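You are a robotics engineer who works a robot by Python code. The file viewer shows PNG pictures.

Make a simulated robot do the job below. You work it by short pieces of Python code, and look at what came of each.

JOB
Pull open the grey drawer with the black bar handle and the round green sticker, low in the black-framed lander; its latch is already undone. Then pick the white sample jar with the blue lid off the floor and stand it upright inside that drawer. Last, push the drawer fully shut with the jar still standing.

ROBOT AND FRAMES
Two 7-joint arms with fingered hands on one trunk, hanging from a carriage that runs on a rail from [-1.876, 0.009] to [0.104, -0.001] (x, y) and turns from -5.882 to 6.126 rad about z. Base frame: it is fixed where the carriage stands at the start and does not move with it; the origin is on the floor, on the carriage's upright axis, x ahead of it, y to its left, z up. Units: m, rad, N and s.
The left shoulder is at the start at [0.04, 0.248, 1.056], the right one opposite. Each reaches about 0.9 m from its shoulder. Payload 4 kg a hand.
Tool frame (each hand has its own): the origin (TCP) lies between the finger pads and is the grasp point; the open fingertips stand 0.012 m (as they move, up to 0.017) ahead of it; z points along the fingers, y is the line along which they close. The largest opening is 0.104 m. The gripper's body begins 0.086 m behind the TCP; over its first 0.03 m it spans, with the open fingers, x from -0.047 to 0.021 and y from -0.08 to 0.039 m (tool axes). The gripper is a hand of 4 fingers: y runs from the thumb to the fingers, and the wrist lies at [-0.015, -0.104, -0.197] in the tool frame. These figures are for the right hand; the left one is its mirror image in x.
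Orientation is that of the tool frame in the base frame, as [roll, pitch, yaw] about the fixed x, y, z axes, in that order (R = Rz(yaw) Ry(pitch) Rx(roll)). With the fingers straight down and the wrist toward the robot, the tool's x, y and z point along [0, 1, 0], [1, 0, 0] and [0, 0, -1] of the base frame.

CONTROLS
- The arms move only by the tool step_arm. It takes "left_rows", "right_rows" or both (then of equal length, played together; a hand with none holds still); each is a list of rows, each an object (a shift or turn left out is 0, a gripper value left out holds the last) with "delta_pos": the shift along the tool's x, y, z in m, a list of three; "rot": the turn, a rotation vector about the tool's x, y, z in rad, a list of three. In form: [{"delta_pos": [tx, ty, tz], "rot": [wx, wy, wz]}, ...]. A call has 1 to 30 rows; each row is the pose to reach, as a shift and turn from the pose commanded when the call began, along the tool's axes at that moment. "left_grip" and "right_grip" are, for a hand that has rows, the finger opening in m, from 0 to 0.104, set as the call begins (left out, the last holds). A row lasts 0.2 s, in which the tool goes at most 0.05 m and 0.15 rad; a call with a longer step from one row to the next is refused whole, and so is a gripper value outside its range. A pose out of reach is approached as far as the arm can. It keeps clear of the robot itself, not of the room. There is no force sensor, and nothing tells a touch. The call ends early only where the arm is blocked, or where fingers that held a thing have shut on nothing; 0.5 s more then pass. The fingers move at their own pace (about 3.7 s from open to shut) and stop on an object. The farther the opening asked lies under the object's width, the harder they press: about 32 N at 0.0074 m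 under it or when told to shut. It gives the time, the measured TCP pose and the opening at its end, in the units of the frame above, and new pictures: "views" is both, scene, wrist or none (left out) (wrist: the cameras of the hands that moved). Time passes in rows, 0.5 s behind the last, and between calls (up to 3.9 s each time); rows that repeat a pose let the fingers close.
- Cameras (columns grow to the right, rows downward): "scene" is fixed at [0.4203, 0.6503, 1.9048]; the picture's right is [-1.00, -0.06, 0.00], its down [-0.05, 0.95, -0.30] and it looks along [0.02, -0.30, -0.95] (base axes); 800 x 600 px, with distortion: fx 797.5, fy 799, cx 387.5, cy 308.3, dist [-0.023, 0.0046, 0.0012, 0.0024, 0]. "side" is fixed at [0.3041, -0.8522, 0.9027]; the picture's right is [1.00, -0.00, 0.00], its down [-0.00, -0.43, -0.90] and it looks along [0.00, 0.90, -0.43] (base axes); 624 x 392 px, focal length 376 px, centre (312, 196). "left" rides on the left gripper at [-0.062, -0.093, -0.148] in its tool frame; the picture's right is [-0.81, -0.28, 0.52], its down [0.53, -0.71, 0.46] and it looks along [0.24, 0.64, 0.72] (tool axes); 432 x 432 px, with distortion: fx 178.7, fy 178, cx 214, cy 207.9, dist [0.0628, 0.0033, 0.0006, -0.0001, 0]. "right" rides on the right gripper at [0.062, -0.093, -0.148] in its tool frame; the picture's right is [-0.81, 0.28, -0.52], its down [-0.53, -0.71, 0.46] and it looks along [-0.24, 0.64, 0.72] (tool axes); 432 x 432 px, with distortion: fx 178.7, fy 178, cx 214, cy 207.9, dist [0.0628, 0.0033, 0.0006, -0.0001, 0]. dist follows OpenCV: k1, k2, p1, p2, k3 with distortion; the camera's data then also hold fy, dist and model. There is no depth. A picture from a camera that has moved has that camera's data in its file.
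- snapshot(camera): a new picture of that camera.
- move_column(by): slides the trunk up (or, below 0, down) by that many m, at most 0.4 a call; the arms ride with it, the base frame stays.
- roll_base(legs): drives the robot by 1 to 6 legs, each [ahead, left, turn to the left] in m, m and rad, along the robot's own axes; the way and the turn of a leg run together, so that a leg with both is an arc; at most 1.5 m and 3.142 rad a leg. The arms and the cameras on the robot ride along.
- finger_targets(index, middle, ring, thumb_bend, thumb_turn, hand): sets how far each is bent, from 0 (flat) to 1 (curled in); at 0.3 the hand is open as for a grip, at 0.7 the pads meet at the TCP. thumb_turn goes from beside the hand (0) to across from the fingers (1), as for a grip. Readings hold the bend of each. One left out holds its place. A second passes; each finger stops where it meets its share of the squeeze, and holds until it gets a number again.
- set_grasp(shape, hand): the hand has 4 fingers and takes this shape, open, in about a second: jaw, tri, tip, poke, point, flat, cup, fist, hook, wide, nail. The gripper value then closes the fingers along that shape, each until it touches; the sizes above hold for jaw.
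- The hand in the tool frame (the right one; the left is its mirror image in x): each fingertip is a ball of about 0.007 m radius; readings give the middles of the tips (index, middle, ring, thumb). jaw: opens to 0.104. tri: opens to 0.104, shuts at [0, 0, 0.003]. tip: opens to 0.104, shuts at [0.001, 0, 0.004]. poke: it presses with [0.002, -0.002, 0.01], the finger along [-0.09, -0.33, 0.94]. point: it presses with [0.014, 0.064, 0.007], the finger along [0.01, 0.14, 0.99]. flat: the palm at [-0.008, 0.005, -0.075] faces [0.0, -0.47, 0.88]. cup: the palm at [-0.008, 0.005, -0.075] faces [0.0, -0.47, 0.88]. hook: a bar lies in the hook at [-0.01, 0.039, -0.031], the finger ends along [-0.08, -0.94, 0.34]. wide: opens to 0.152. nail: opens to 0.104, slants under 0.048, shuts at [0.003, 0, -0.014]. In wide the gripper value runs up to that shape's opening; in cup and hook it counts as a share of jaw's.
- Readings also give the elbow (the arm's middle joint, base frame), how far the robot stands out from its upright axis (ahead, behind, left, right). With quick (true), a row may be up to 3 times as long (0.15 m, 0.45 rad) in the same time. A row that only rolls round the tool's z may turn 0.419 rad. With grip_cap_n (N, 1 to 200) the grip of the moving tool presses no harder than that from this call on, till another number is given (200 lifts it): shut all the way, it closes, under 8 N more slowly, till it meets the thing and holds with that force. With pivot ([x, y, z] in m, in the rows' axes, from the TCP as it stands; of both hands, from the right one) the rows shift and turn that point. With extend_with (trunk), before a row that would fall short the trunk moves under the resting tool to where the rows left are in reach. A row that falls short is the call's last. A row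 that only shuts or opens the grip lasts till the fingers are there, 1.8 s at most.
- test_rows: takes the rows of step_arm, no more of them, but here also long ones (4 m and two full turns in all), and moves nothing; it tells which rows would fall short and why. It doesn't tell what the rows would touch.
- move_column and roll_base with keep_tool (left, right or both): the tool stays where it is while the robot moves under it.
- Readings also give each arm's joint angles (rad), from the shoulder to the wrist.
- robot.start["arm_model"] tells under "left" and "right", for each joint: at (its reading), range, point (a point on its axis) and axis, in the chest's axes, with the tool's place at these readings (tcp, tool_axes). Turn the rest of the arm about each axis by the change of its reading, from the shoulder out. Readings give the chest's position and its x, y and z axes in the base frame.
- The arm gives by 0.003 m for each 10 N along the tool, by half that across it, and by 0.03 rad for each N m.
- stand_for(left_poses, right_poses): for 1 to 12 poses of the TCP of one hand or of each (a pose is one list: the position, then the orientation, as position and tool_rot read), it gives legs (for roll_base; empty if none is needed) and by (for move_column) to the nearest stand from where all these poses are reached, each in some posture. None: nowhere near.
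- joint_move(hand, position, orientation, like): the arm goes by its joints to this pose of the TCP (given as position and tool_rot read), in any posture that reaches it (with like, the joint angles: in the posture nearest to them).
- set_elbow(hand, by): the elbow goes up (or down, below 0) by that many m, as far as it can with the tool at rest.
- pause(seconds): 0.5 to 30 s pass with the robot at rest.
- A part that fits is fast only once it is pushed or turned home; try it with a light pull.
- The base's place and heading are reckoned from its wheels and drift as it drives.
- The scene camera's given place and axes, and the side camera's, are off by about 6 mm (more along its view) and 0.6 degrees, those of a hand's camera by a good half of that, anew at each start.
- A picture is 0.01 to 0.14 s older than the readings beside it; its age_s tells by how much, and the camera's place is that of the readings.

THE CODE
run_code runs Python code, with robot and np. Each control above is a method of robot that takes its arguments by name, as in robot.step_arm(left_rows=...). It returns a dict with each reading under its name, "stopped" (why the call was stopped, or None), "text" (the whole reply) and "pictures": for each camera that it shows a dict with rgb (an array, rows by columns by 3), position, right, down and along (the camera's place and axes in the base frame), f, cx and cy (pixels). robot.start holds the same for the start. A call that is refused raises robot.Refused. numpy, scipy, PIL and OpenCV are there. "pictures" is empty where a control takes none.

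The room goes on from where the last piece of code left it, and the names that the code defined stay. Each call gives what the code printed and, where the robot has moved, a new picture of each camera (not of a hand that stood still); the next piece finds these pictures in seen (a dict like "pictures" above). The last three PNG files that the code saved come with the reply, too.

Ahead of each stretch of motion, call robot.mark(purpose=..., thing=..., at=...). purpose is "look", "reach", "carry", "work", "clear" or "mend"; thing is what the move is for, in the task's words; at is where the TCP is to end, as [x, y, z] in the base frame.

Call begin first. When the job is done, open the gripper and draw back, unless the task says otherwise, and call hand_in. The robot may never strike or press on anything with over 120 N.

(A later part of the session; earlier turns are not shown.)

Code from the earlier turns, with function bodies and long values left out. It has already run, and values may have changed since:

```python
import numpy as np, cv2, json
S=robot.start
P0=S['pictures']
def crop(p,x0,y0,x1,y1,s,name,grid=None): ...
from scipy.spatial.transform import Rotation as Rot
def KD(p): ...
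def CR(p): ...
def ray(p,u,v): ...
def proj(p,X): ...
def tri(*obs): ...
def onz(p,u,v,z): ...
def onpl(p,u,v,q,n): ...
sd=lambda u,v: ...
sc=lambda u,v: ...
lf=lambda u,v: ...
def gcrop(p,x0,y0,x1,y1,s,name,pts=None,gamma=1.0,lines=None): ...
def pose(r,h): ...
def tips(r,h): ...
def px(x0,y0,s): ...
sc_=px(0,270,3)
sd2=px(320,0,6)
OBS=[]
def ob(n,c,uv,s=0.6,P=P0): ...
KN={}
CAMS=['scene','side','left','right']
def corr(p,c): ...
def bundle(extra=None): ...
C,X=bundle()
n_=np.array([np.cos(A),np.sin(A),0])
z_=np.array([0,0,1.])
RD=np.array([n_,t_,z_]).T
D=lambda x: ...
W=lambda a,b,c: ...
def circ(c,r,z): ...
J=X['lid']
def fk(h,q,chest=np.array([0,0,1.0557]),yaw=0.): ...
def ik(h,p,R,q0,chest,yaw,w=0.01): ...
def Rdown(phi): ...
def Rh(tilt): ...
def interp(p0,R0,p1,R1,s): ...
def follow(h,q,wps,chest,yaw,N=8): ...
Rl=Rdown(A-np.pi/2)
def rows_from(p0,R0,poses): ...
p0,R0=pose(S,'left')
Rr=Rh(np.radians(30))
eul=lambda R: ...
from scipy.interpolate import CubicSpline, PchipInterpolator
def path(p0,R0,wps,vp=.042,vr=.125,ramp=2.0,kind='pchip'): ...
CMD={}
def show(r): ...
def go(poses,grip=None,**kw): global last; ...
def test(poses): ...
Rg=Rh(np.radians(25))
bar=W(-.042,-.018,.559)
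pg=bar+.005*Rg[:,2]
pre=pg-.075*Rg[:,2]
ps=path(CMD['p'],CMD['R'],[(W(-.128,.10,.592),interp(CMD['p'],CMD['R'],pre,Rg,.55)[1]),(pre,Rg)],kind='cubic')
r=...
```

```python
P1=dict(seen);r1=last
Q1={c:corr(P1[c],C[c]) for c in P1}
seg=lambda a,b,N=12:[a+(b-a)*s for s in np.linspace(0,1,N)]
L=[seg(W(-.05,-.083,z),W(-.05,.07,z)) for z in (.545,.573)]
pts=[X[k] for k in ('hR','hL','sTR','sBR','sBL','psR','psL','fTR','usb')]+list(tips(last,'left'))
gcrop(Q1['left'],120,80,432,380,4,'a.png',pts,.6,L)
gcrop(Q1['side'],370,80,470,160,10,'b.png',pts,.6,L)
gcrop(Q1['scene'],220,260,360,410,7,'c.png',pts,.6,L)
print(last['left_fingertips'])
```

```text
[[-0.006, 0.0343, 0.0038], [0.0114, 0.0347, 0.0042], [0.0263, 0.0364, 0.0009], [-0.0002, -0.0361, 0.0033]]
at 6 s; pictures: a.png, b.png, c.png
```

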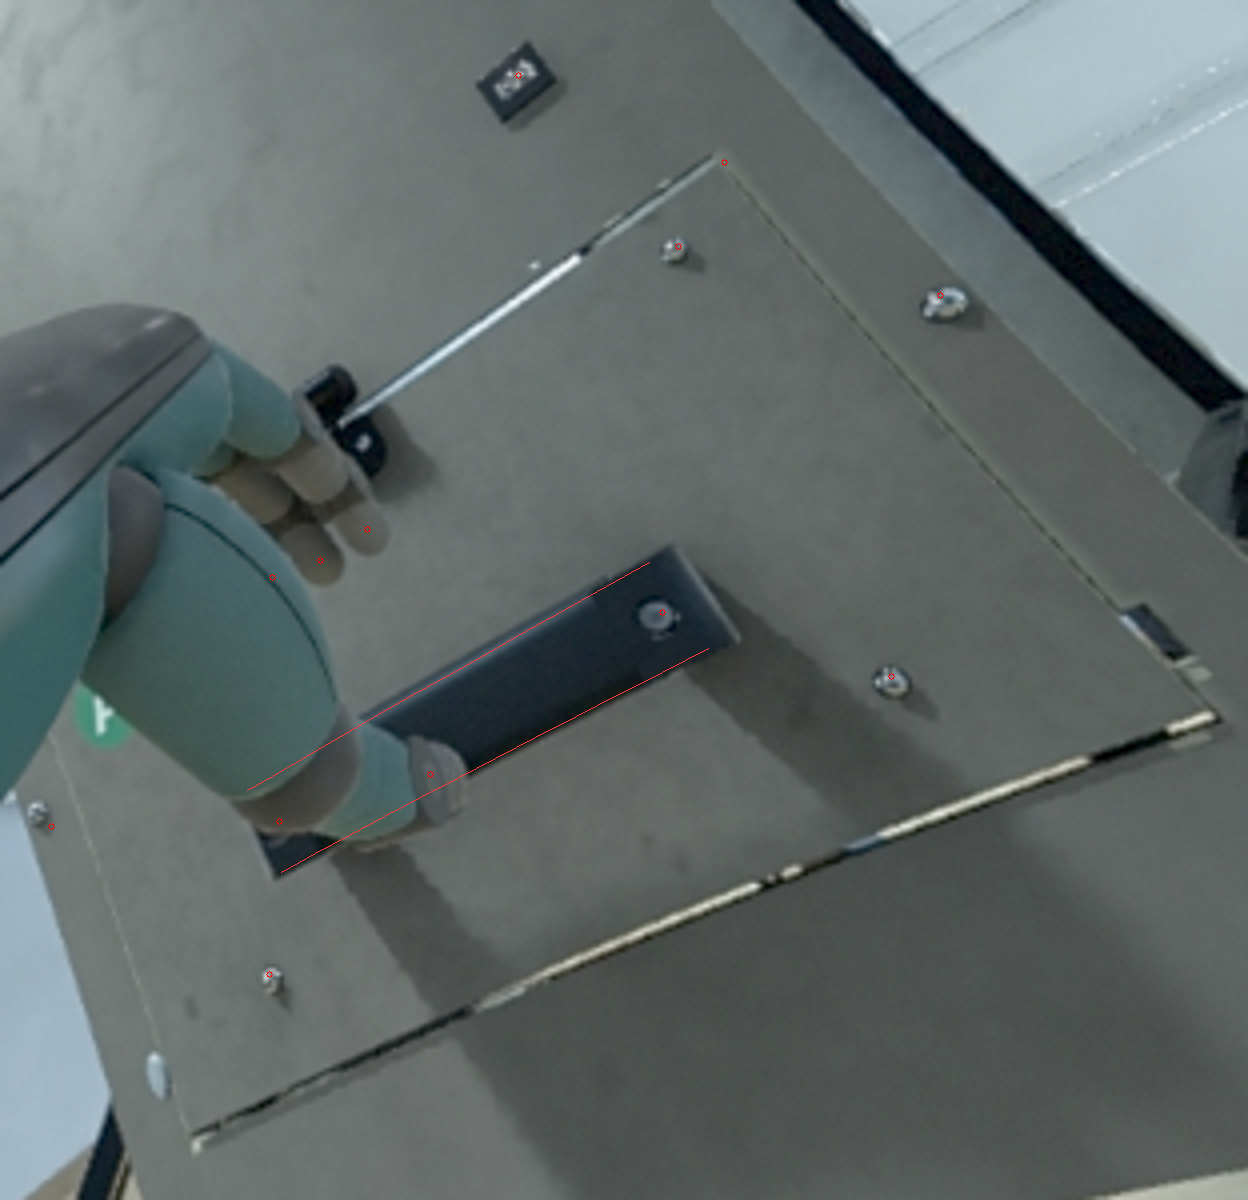

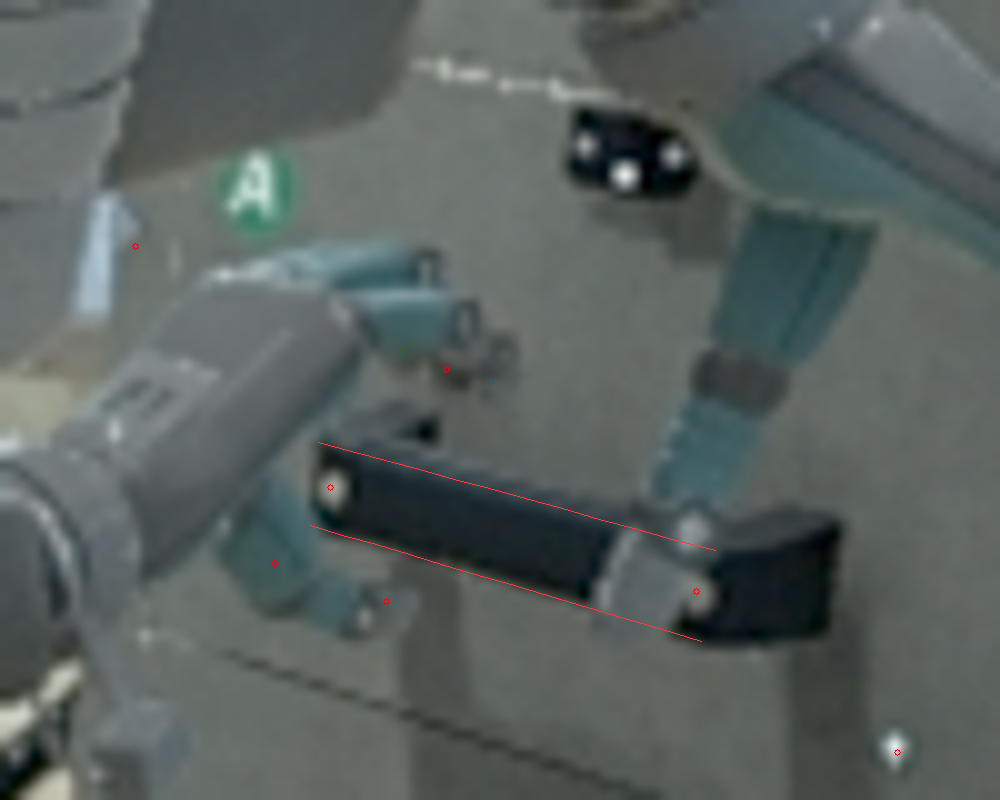

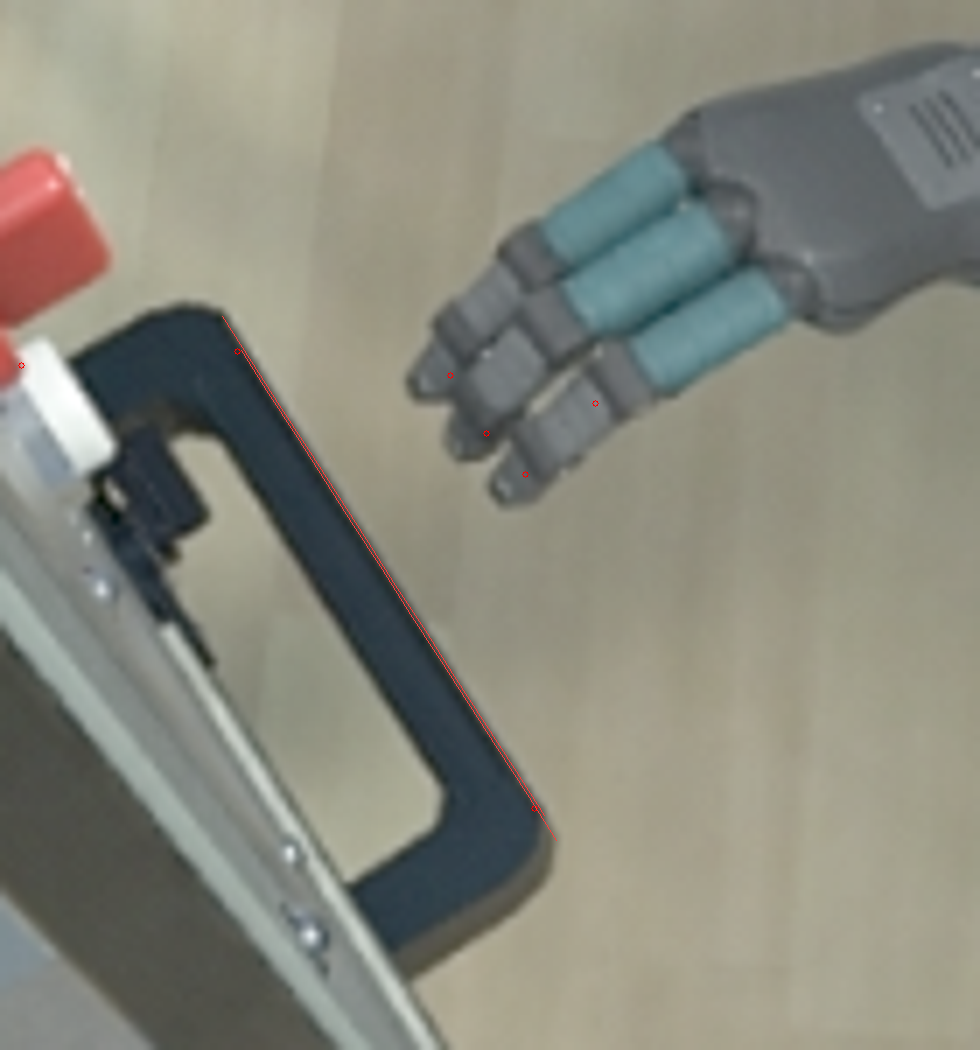

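```python
OBS=[o for o in OBS if not (o[0] in('fTL',) or (o[0]=='psL' and o[1]!='left'))]
l1=px(120,80,4)
for nme,uv in dict(usb=(516,81),sTR=(674,250),psR=(944,303),hR=(657,616),sBR=(891,682),sBL=(272,980),psL=(38,814)).items(): ob(nme,'left',l1(*uv),.5,P1)
s1=px(220,260,7);tl=tips(r1,'left');KN['l1i']=tl[0];KN['l1r']=tl[1];KN['l1t']=tl[3];KN['l1g']=tl[2]
ob('l1i','scene',s1(436,377),1,P1);ob('l1g','scene',s1(517,480),1,P1);ob('l1t','side',px(370,80,10)(395,605),1,P1)
ob('l1i','left',l1(366,531),1,P1);ob('l1r','left',l1(321,563),1,P1)
C,X=bundle()
for c in C: print(c,C[c])
for k in X: print(k,D(X[k]))
for a,b in [('sTL','sTR'),('hL','hR'),('pBL','pBR'),('psL','psR'),('sBL','sBR')]:
    d=X[a]-X[b];print(a,b,np.degrees(np.arctan2(d[1],d[0]))-90)
Q0={c:corr(P0[c],C[c]) for c in CAMS}
a=onz(Q0['scene'],*sc_(355,841),0.684);b=onz(Q0['scene'],*sc_(832,530),0.684);d=a-b;print(np.degrees(np.arctan2(d[1],d[0])))
a=onz(Q0['scene'],*sc_(355,846),0.684);b=onz(Q0['scene'],*sc_(46,268),0.684);d=a-b;print(np.degrees(np.arctan2(d[1],d[0]))-90)
print(X['lid'])
```

```text
scene [-0.0008 -0.0008  0.0051  0.005  -0.0014  0.0008]
side [ 0.0013  0.0017  0.0029 -0.0052 -0.0057  0.0004]
left [-0.0001  0.0029  0.0037 -0.0051 -0.0016 -0.    ]
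right [ 0.0006  0.0001 -0.0036  0.0001  0.0033 -0.0026]
bBR [ 0.3098 -0.1734  0.6834]
fTR [ 0.0037 -0.1809  0.6863]
hL [-0.0493  0.0643  0.5595]
hR [-0.0489 -0.0768  0.5597]
lid [-0.7604  0.073   0.1035]
pBL [0.002  0.2149 0.3849]
pBR [ 0.0035 -0.2102  0.385 ]
psL [0.0009 0.2074 0.6122]
psR [ 0.0022 -0.2015  0.6033]
sBL [-0.0025  0.123   0.5091]
sBR [-0.0006 -0.123   0.51  ]
sTL [-0.0029  0.1532  0.6688]
sTR [-0.0015 -0.1512  0.6682]
stk [-0.0009  0.1502  0.6369]
usb [-0.0004 -0.1431  0.7665]
lth [-0.1592  0.2739  0.7601]
lmid [-0.0588  0.2128  0.7601]
rth [-0.2938 -0.2261  0.8118]
rix [-0.1982 -0.2922  0.8104]
rrg [-0.2165 -0.3194  0.8132]
l1i [-0.0869 -0.0234  0.6175]
l1r [-0.0864 -0.006   0.6176]
l1t [-0.1171 -0.0179  0.5539]
l1g [-0.0887  0.0089  0.6205]
sTL sTR 37.10418200689148
hL hR 37.04790884183171
pBL pBR 37.05524893457836
psL psR 37.02109681200645
sBL sBR 37.30072059832382
36.76802636477369
36.868292529880065
[ 0.0245 -0.0661  0.1035]
at 6 s; pictures: none, as the robot has not moved
```

```python
A=np.radians(36.95);n_=np.array([np.cos(A),np.sin(A),0]);t_=np.array([-np.sin(A),np.cos(A),0]);RD=np.array([n_,t_,z_]).T
Rg=Rh(np.radians(25));Rl=Rdown(A-np.pi/2)
bar=W(-.042,-.018,.560);pg=bar+.0065*Rg[:,2]
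robot.mark(purpose='reach',thing='black bar handle of the grey drawer',at=pg.tolist())
r=go(path(CMD['p'],CMD['R'],[(pg,Rg)],vp=.025))
if not r['stopped']:
    r=go([(pg,Rg)],grip=0.0,views='both')
    print(r['left_fingertips'],r['left_bend'])
```

```text
t 7.4 stopped None 
 pos [0.6603 0.2965 0.5565] D [-0.0341 -0.0181  0.5565] err D [ 0.002  -0.0001 -0.0008] rot err [-0.0011 -0.0027 -0.0042] w 0.0553
 q [0.255, 0.227, -0.469, 1.426, -1.503, -1.073, 1.703] elbow D [-0.4376  0.304   0.5762] chest [-0.0002, 0.0005, 0.8798] right [0.6363, -0.0259, 0.6393]
t 10.1 stopped None 
 pos [0.6613 0.2992 0.5548] D [-0.0317 -0.0166  0.5548] err D [ 0.0044  0.0014 -0.0025] rot err [ 0.0099 -0.0046 -0.0011] w 0.0122
 q [0.255, 0.227, -0.466, 1.422, -1.492, -1.068, 1.702] elbow D [-0.4376  0.304   0.5762] chest [0.0004, 0.0011, 0.8797] right [0.6368, -0.0252, 0.6391]
[[-0.0066, 0.011, 0.0025], [0.0104, 0.0057, 0.003], [0.027, 0.012, -0.0012], [-0.0007, -0.0154, 0.002]] [0.7, 0.71, 0.67, 0.63, 1.0]
at 10 s; pictures: scene, left, side
```

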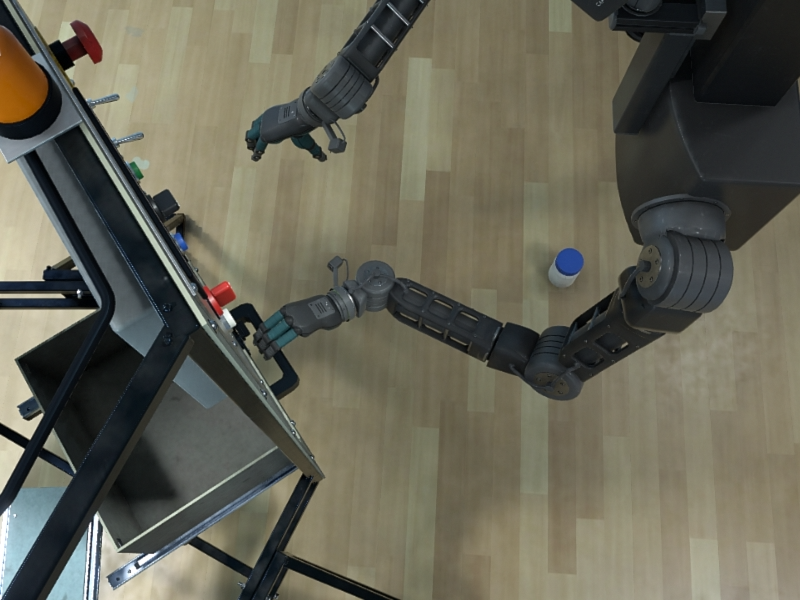

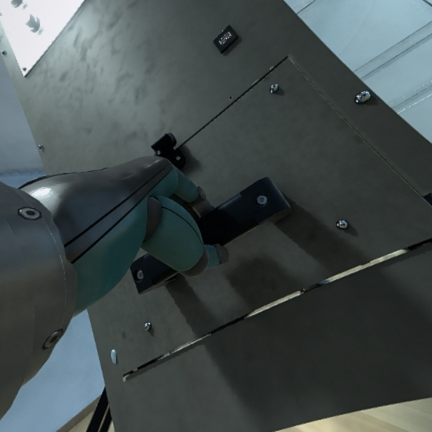

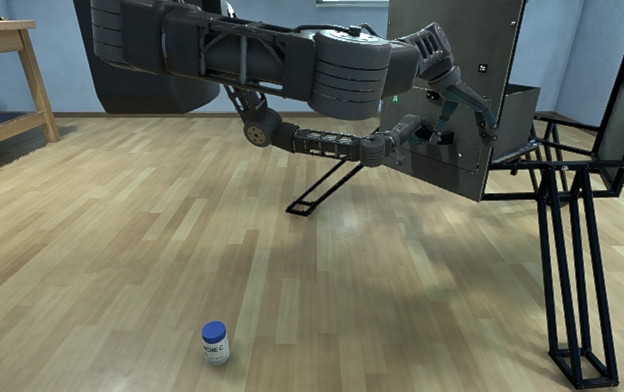

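```python
P2=dict(seen);r2=last
pgc=pg+np.array([0,0,-.001])+.001*t_
N=18;s=np.arange(1,N+1)/N;s=(1-np.cos(np.pi*s))/2
ps=[(pg+(pgc-pg)*min(1,4*x)-.20*x*n_,Rg) for x in s]
robot.mark(purpose='work',thing='grey drawer: pull it open by the black bar handle',at=ps[-1][0].tolist())
r=go(ps);print(r['left_fingertips'],r['left_bend'])
```

```text
t 14.0 stopped None 
 pos [0.4999 0.177  0.5519] D [-0.2342 -0.0172  0.5519] err D [ 0.0019 -0.0002 -0.0044] rot err [ 0.0119 -0.0047  0.0011] w 0.0112
 q [-0.007, 0.236, -0.768, 1.78, -1.602, -1.424, 1.562] elbow D [-0.5135  0.3481  0.5628] chest [0.0004, 0.0009, 0.8796] right [0.6368, -0.0254, 0.6391]
[[-0.0073, 0.0111, 0.0025], [0.0093, 0.0039, 0.0024], [0.0272, 0.0088, -0.0012], [-0.0013, -0.0144, 0.0019]] [0.7, 0.71, 0.7, 0.63, 1.0]
at 14 s; pictures: scene, left, side
```

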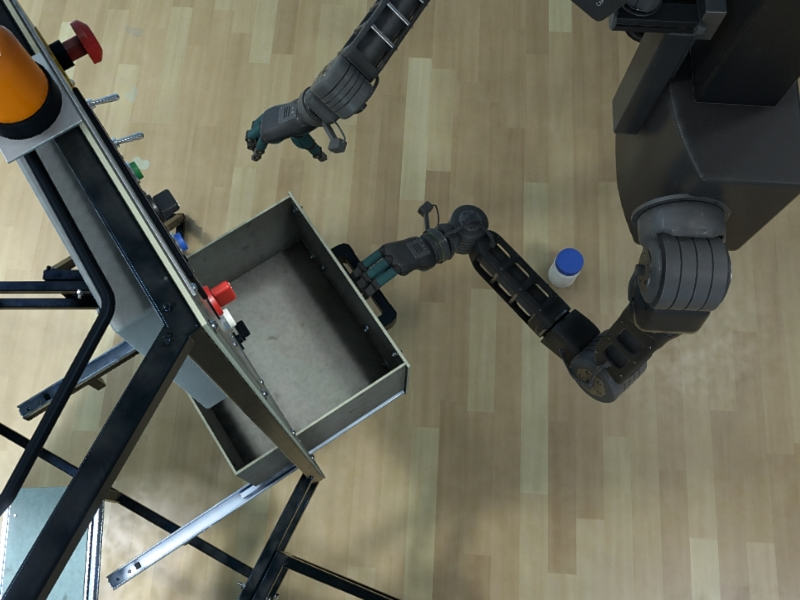

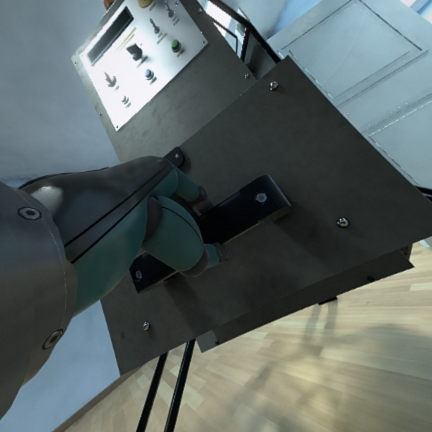

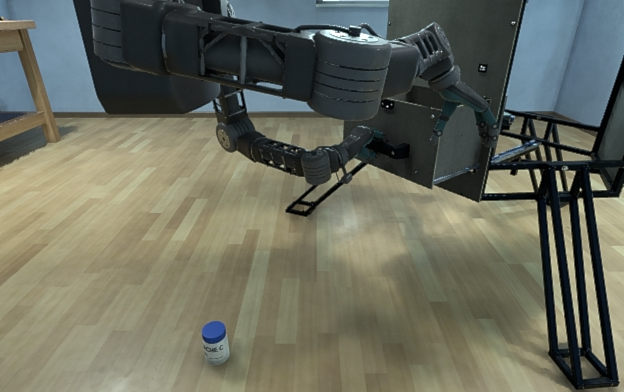

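```python
P3=dict(seen);r3=last
robot.mark(purpose='work',thing='grey drawer: pull it open by the black bar handle',at=(CMD['p']-.04*n_-.003*z_).tolist())
for k in range(2):
    p=CMD['p'].copy()
    r=go([(p+x*(-.02*n_-.0015*z_),Rg) for x in (.35,.7,1)])
    e=(pose(r,'left')[0]-CMD['p'])@n_
    print(r['left_fingertips'])
    if r['stopped'] or e>.005 or r['left_gripper_width']>.015: break
```

```text
t 15.1 stopped None 
 pos [0.4852 0.165  0.5509] D [-0.2531 -0.0179  0.5509] err D [ 0.003  -0.0009 -0.0039] rot err [ 0.0109 -0.006   0.0006] w 0.0107
 q [-0.031, 0.223, -0.796, 1.792, -1.634, -1.452, 1.557] elbow D [-0.5196  0.3506  0.5599] chest [0.0001, 0.0004, 0.8807] right [0.6372, -0.0256, 0.639]
[[-0.0055, 0.0101, 0.0027], [0.0093, 0.0039, 0.0024], [0.0272, 0.0088, -0.0012], [0.0006, -0.0123, 0.0013]]
t 16.1 stopped None 
 pos [0.469  0.154  0.5497] D [-0.2727 -0.017   0.5497] err D [ 0.0034  0.     -0.0036] rot err [ 0.0109 -0.0038  0.0007] w 0.0107
 q [-0.056, 0.209, -0.824, 1.803, -1.665, -1.478, 1.55] elbow D [-0.5254  0.3527  0.5576] chest [-0.0, 0.0003, 0.8808] right [0.6374, -0.0273, 0.6402]
[[-0.0055, 0.0101, 0.0027], [0.01, 0.0032, 0.0021], [0.0265, 0.0086, -0.002], [0.0006, -0.0123, 0.0013]]
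at 16 s; pictures: scene, left, side
```

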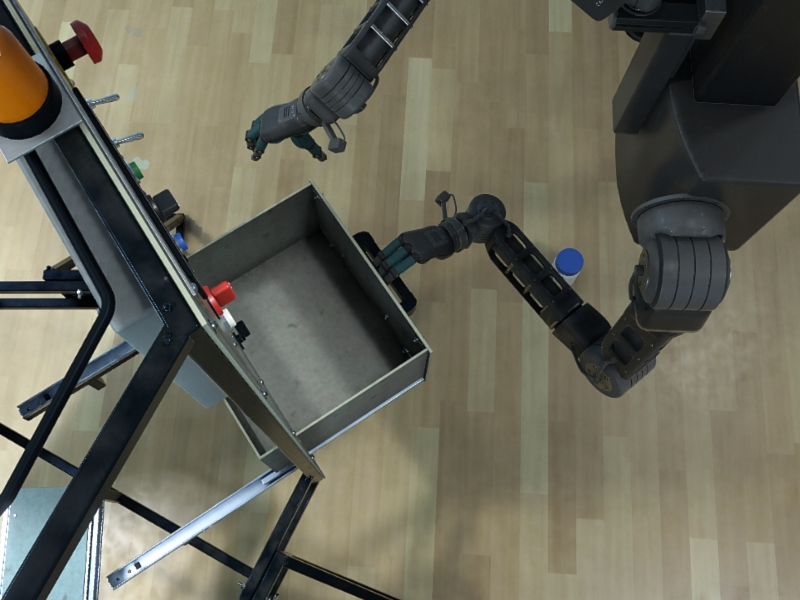

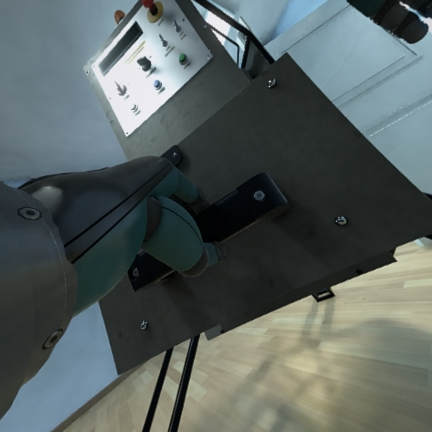

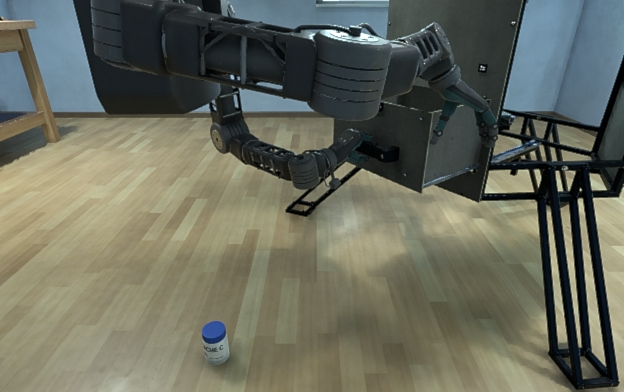

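```python
P4=dict(seen);r4=last;Q4={c:corr(P4[c],C[c]) for c in P4}
def box(n0,n1,t0,t1,z): return [W(n0,t0,z),W(n0,t1,z),W(n1,t1,z),W(n1,t0,z),W(n0,t0,z)]
gcrop(Q4['scene'],180,170,450,490,4,'a.png',gamma=.5)
gcrop(Q4['scene'],180,170,450,490,4,'b.png',gamma=.5,lines=[box(-.24,.07,-.175,.175,.684),box(-.229,.064,-.169,.169,.478)])
pts=[X[k]-.24*n_ for k in ('hR','hL','sTR','sBR','sBL','fTR')]
gcrop(Q4['left'],100,40,432,380,3,'c.png',pts,.5)
```

```text
at 16 s; pictures: a.png, b.png, c.png
```

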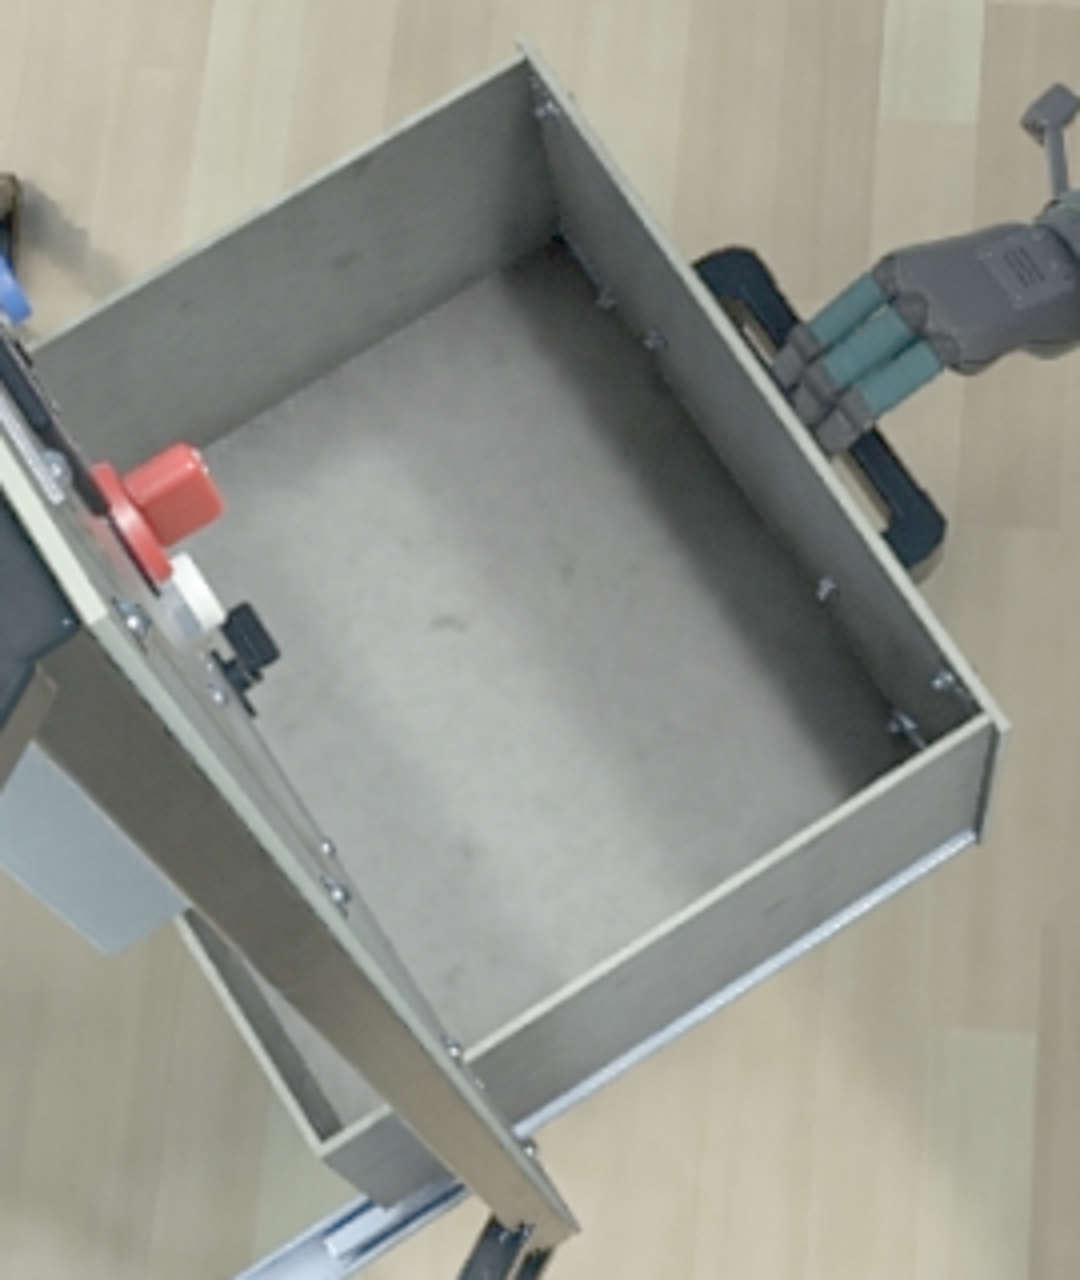

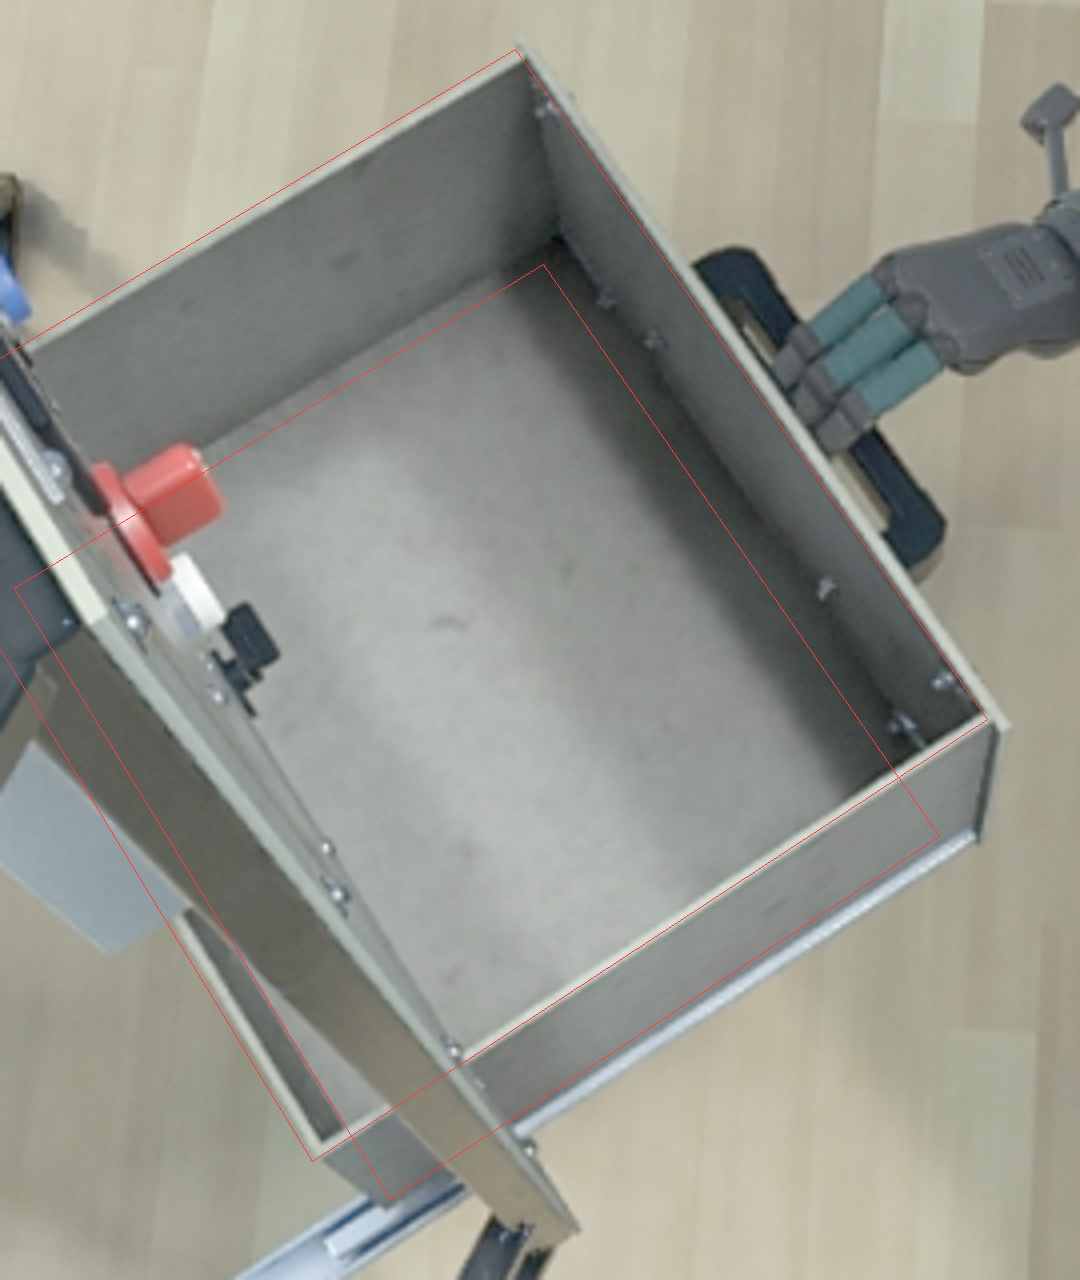

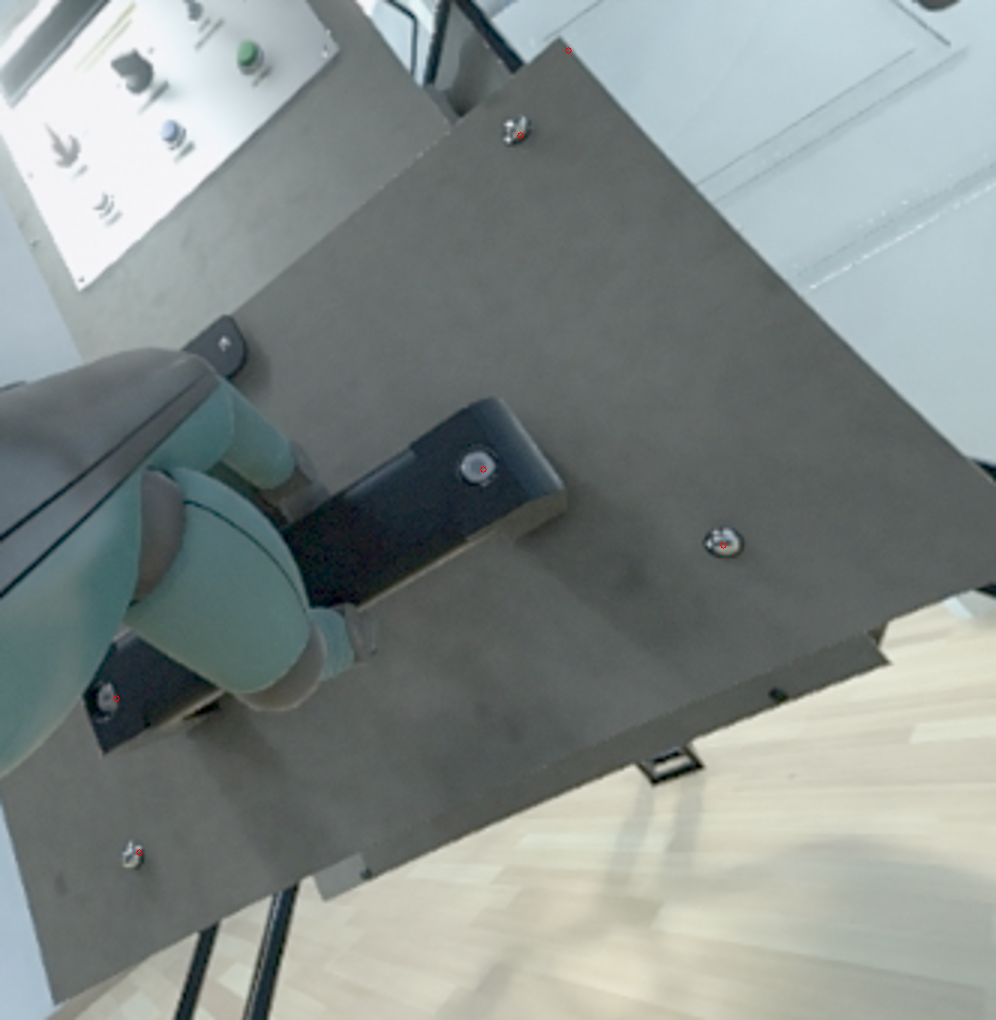

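```python
pr,Rr0=pose(S,'right')
for nm,uv in dict(tip=(743,359),ip=(778,297),ip_in=(808,303),mid_in=(825,250),mcp=(825,188),mcp_in=(855,195),in2=(895,130),in3=(915,75)).items():
    print(nm,Rr0.T@(onpl(Q0['side'],*sd2(*uv),pr,Rr0[:,0])-pr))
p1_,R1_=pose(r1,'left')
for nm,uv in dict(tip=(397,605),ip=(352,608),ip_in=(358,583),mid_in=(322,565),mcp=(290,585),in2=(300,520),in3=(290,470)).items():
    print('w55',nm,R1_.T@(onpl(Q0['side'],*px(370,80,10)(*uv),p1_,R1_[:,0])-p1_))
s4=px(180,170,4)
for z in (.68,.684):
    a=[D(onz(Q4['scene'],*s4(*uv),z)) for uv in [(524,59),(40,353)]];print(a)
    print([D(onpl(Q4['scene'],*s4(*uv),W(0,np.mean(a,0)[1],0),t_)) for uv in [(210,444),(400,331),(552,240)]])
J=np.array([.0247,-.0655,.102])
pj=np.array([J[0],J[1],.076])-.004*Rl[:,0]
pjpre=pj+.075*z_
p0,R0=CMD['p'],CMD['R']
w1=p0-.06*Rg[:,2]
wps=[(w1,Rg),(W(-.52,.02,.43),interp(p0,Rg,p0,Rl,.45)[1]),(pjpre+np.array([.015,.012,.06]),interp(p0,Rg,p0,Rl,.95)[1]),(pjpre,Rl)]
psj=path(p0,R0,wps);print(len(psj));test(psj+[(pj,Rl)])
q=np.array(last['left_joint angles']);ch=np.array([0,0,.8805])
for p,R in psj+[(pj,Rl)]:
    q,e=ik('left',p,R,q,ch,0);print(D(p),np.round(q,2),round(e,4))
```

```text
tip [-0.     -0.0602  0.0016]
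ip [ 0.     -0.0513 -0.0184]
ip_in [-0.     -0.0408 -0.0164]
mid_in [-0.     -0.0378 -0.0332]
mcp [-0.     -0.041  -0.0524]
mcp_in [-0.     -0.0306 -0.0502]
in2 [ 0.     -0.0208 -0.07  ]
in3 [-0.     -0.0172 -0.0863]
w55 tip [ 0.     -0.036   0.0081]
w55 ip [ 0.     -0.0421 -0.0122]
w55 ip_in [-0.     -0.0347 -0.0139]
w55 mid_in [-0.     -0.0341 -0.0333]
w55 mcp [ 0.    -0.043 -0.044]
w55 in2 [ 0.     -0.0248 -0.0508]
w55 in3 [ 0.     -0.0131 -0.0635]
[array([-0.2414, -0.171 ,  0.68  ]), array([-0.0054, -0.1694,  0.68  ])]
[array([-0.048 , -0.1702,  0.5   ]), array([-0.1515, -0.1702,  0.4968]), array([-0.2364, -0.1702,  0.495 ])]
[array([-0.2407, -0.1691,  0.684 ]), array([-0.0054, -0.1675,  0.684 ])]
[array([-0.0479, -0.1683,  0.5046]), array([-0.1511, -0.1683,  0.5014]), array([-0.2357, -0.1683,  0.4996])]
21
every row is in reach
[-0.2846 -0.017   0.5586] [-0.06  0.2  -0.84  1.82 -1.69 -1.49  1.53] 0.0
[-0.3106 -0.017   0.5734] [-0.09  0.18 -0.88  1.87 -1.73 -1.52  1.48] 0.0
[-0.3496 -0.0165  0.5766] [-0.13  0.16 -0.94  1.89 -1.79 -1.56  1.45] 0.0
[-0.386  -0.0127  0.5612] [-0.2   0.18 -1.01  1.92 -1.8  -1.55  1.43] 0.0
[-0.4125 -0.0077  0.541 ] [-0.25  0.23 -1.05  1.96 -1.76 -1.51  1.41] 0.0001
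[-0.4337 -0.0026  0.5206] [-0.29  0.28 -1.08  1.98 -1.72 -1.46  1.4 ] 0.0001
[-0.453   0.0026  0.4998] [-0.32  0.33 -1.1   2.01 -1.67 -1.41  1.39] 0.0001
[-0.472   0.0079  0.4787] [-0.35  0.38 -1.13  2.02 -1.61 -1.35  1.37] 0.0001
[-0.4921  0.0133  0.4569] [-0.37  0.42 -1.15  2.03 -1.56 -1.3   1.35] 0.0001
[-0.5154  0.019   0.434 ] [-0.38  0.45 -1.17  2.03 -1.5  -1.24  1.33] 0.0
[-0.5434  0.0255  0.4105] [-0.39  0.48 -1.2   2.01 -1.45 -1.18  1.32] 0.0
[-0.5721  0.0331  0.3877] [-0.4   0.49 -1.22  1.99 -1.4  -1.13  1.29] 0.0
[-0.6013  0.0413  0.3648] [-0.41  0.51 -1.25  1.97 -1.34 -1.07  1.26] 0.0
[-0.6306  0.0497  0.3411] [-0.41  0.51 -1.28  1.93 -1.27 -1.    1.22] 0.0001
[-0.6599  0.058   0.3158] [-0.4   0.5  -1.3   1.88 -1.2  -0.94  1.18] 0.0001
[-0.6882  0.0655  0.2886] [-0.38  0.48 -1.32  1.81 -1.12 -0.87  1.14] 0.0001
[-0.7143  0.0714  0.2589] [-0.36  0.45 -1.35  1.72 -1.04 -0.8   1.1 ] 0.0001
[-0.7367  0.0749  0.226 ] [-0.32  0.4  -1.37  1.6  -0.97 -0.72  1.08] 0.0001
[-0.753   0.0752  0.1895] [-0.28  0.34 -1.38  1.45 -0.93 -0.64  1.08] 0.0001
[-0.7613  0.0749  0.1607] [-0.26  0.28 -1.39  1.32 -0.95 -0.57  1.12] 0.0001
[-0.7637  0.0747  0.151 ] [-0.25  0.26 -1.39  1.27 -0.96 -0.54  1.14] 0.0001
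[-0.7637  0.0747  0.076 ] [-0.13  0.05 -1.52  0.78 -1.3  -0.47  1.69] 0.0019
at 16 s; pictures: scene, side
```

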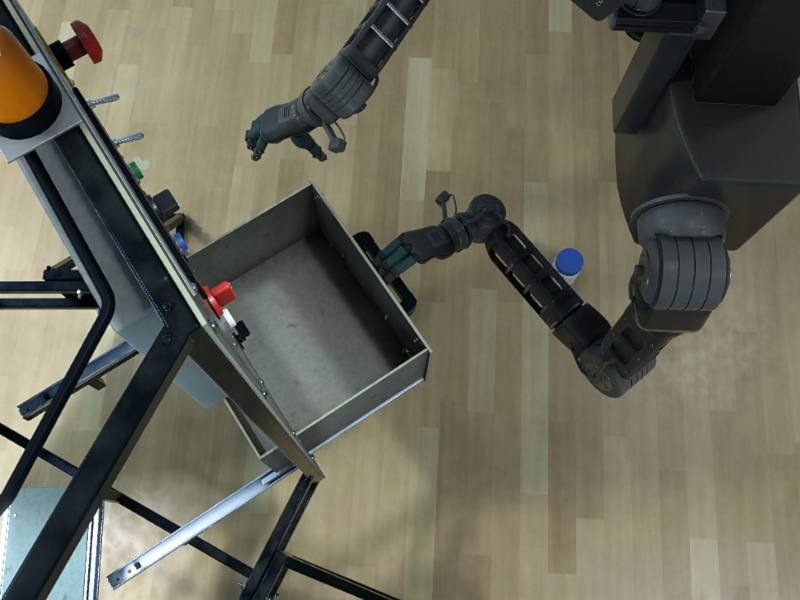

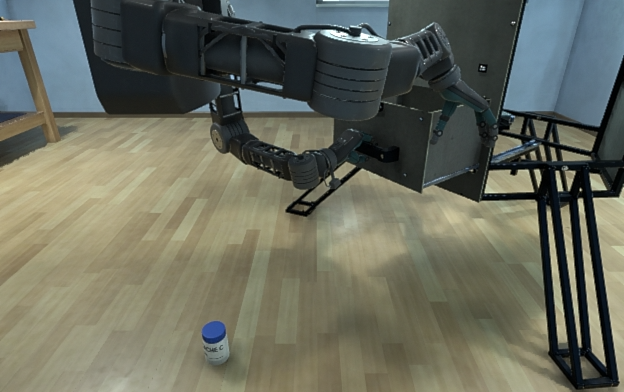

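```python
robot.mark(purpose='clear',thing='black bar handle of the grey drawer',at=CMD['p'].tolist())
r=go([(CMD['p'],Rg)],grip=.046)
if not r['stopped'] and r['left_gripper_width']>.04:
    robot.mark(purpose='reach',thing='white sample jar with the blue lid',at=pj.tolist())
    r=go(psj,grip=.104)
```

```text
t 17.4 stopped None 
 pos [0.4669 0.1528 0.5515] D [-0.2751 -0.0167  0.5515] err D [ 0.001   0.0003 -0.0018] rot err [ 0.0009 -0.0055 -0.003 ] w 0.0465
 q [-0.056, 0.209, -0.829, 1.803, -1.676, -1.484, 1.553] elbow D [-0.5259  0.3487  0.558 ] chest [-0.001, -0.0004, 0.88] right [0.6351, -0.0253, 0.6403]
t 22.2 stopped None 
 pos [ 0.0227 -0.0666  0.1496] D [-0.762   0.075   0.1496] err D [ 0.0017  0.0003 -0.0014] rot err [ 0.0006 -0.002   0.0009] w 0.0984
 q [-0.258, 0.257, -1.375, 1.264, -0.963, -0.532, 1.136] elbow D [-0.5909  0.4048  0.5692] chest [-0.0009, -0.0004, 0.8803] right [0.6352, -0.0251, 0.6405]
at 22 s; pictures: scene, left, side
```

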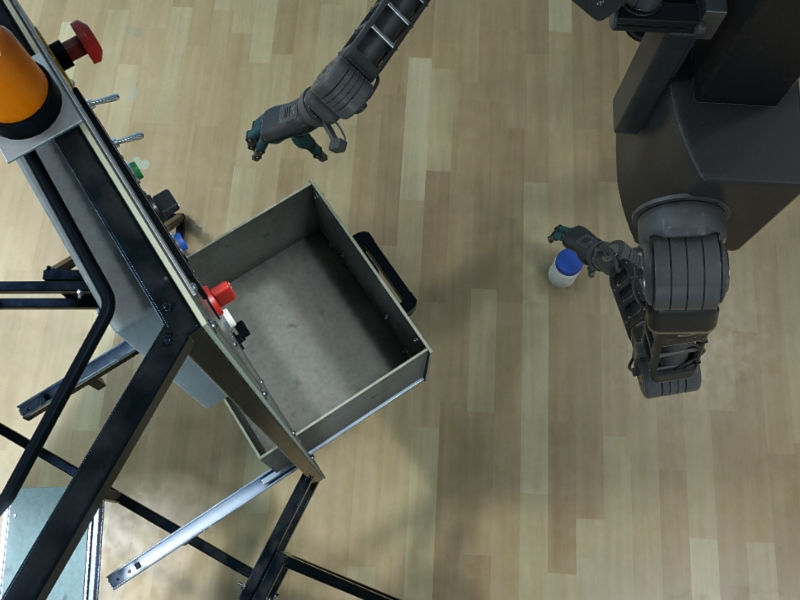

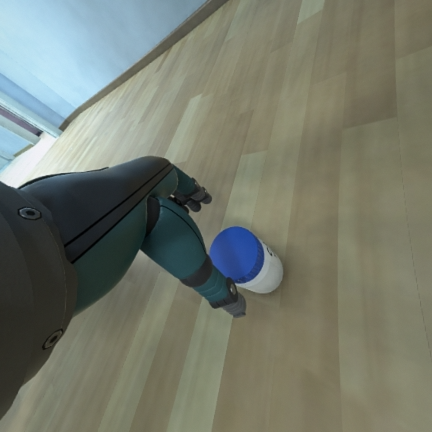

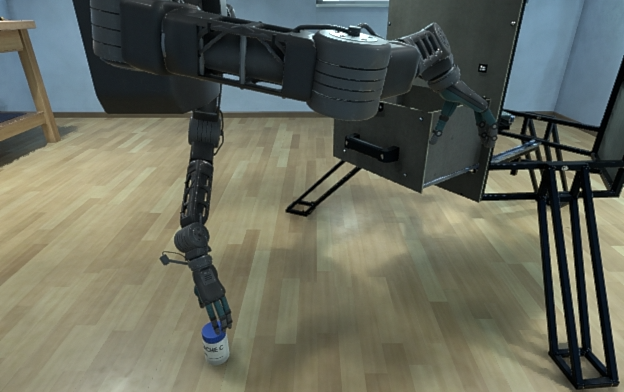

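```python
P5=dict(seen);r5=last;Q5={c:corr(P5[c],C[c]) for c in P5}
L=[circ(J,.033,.102),circ(J,.034,0),circ(J,.033,.083)]
T=tips(last,'left');print(last['left_fingertips'])
gcrop(Q5['left'],170,175,310,330,7,'a.png',T,.7,L)
gcrop(Q5['side'],185,280,255,380,10,'b.png',T,.6,L)
gcrop(Q5['scene'],535,215,615,300,11,'c.png',T,.6,L)
```

```text
[[-0.0065, 0.0574, 0.0031], [0.0109, 0.0577, 0.0046], [0.0273, 0.06, -0.0003], [0.0, -0.0593, 0.0021]]
at 22 s; pictures: a.png, b.png, c.png
```

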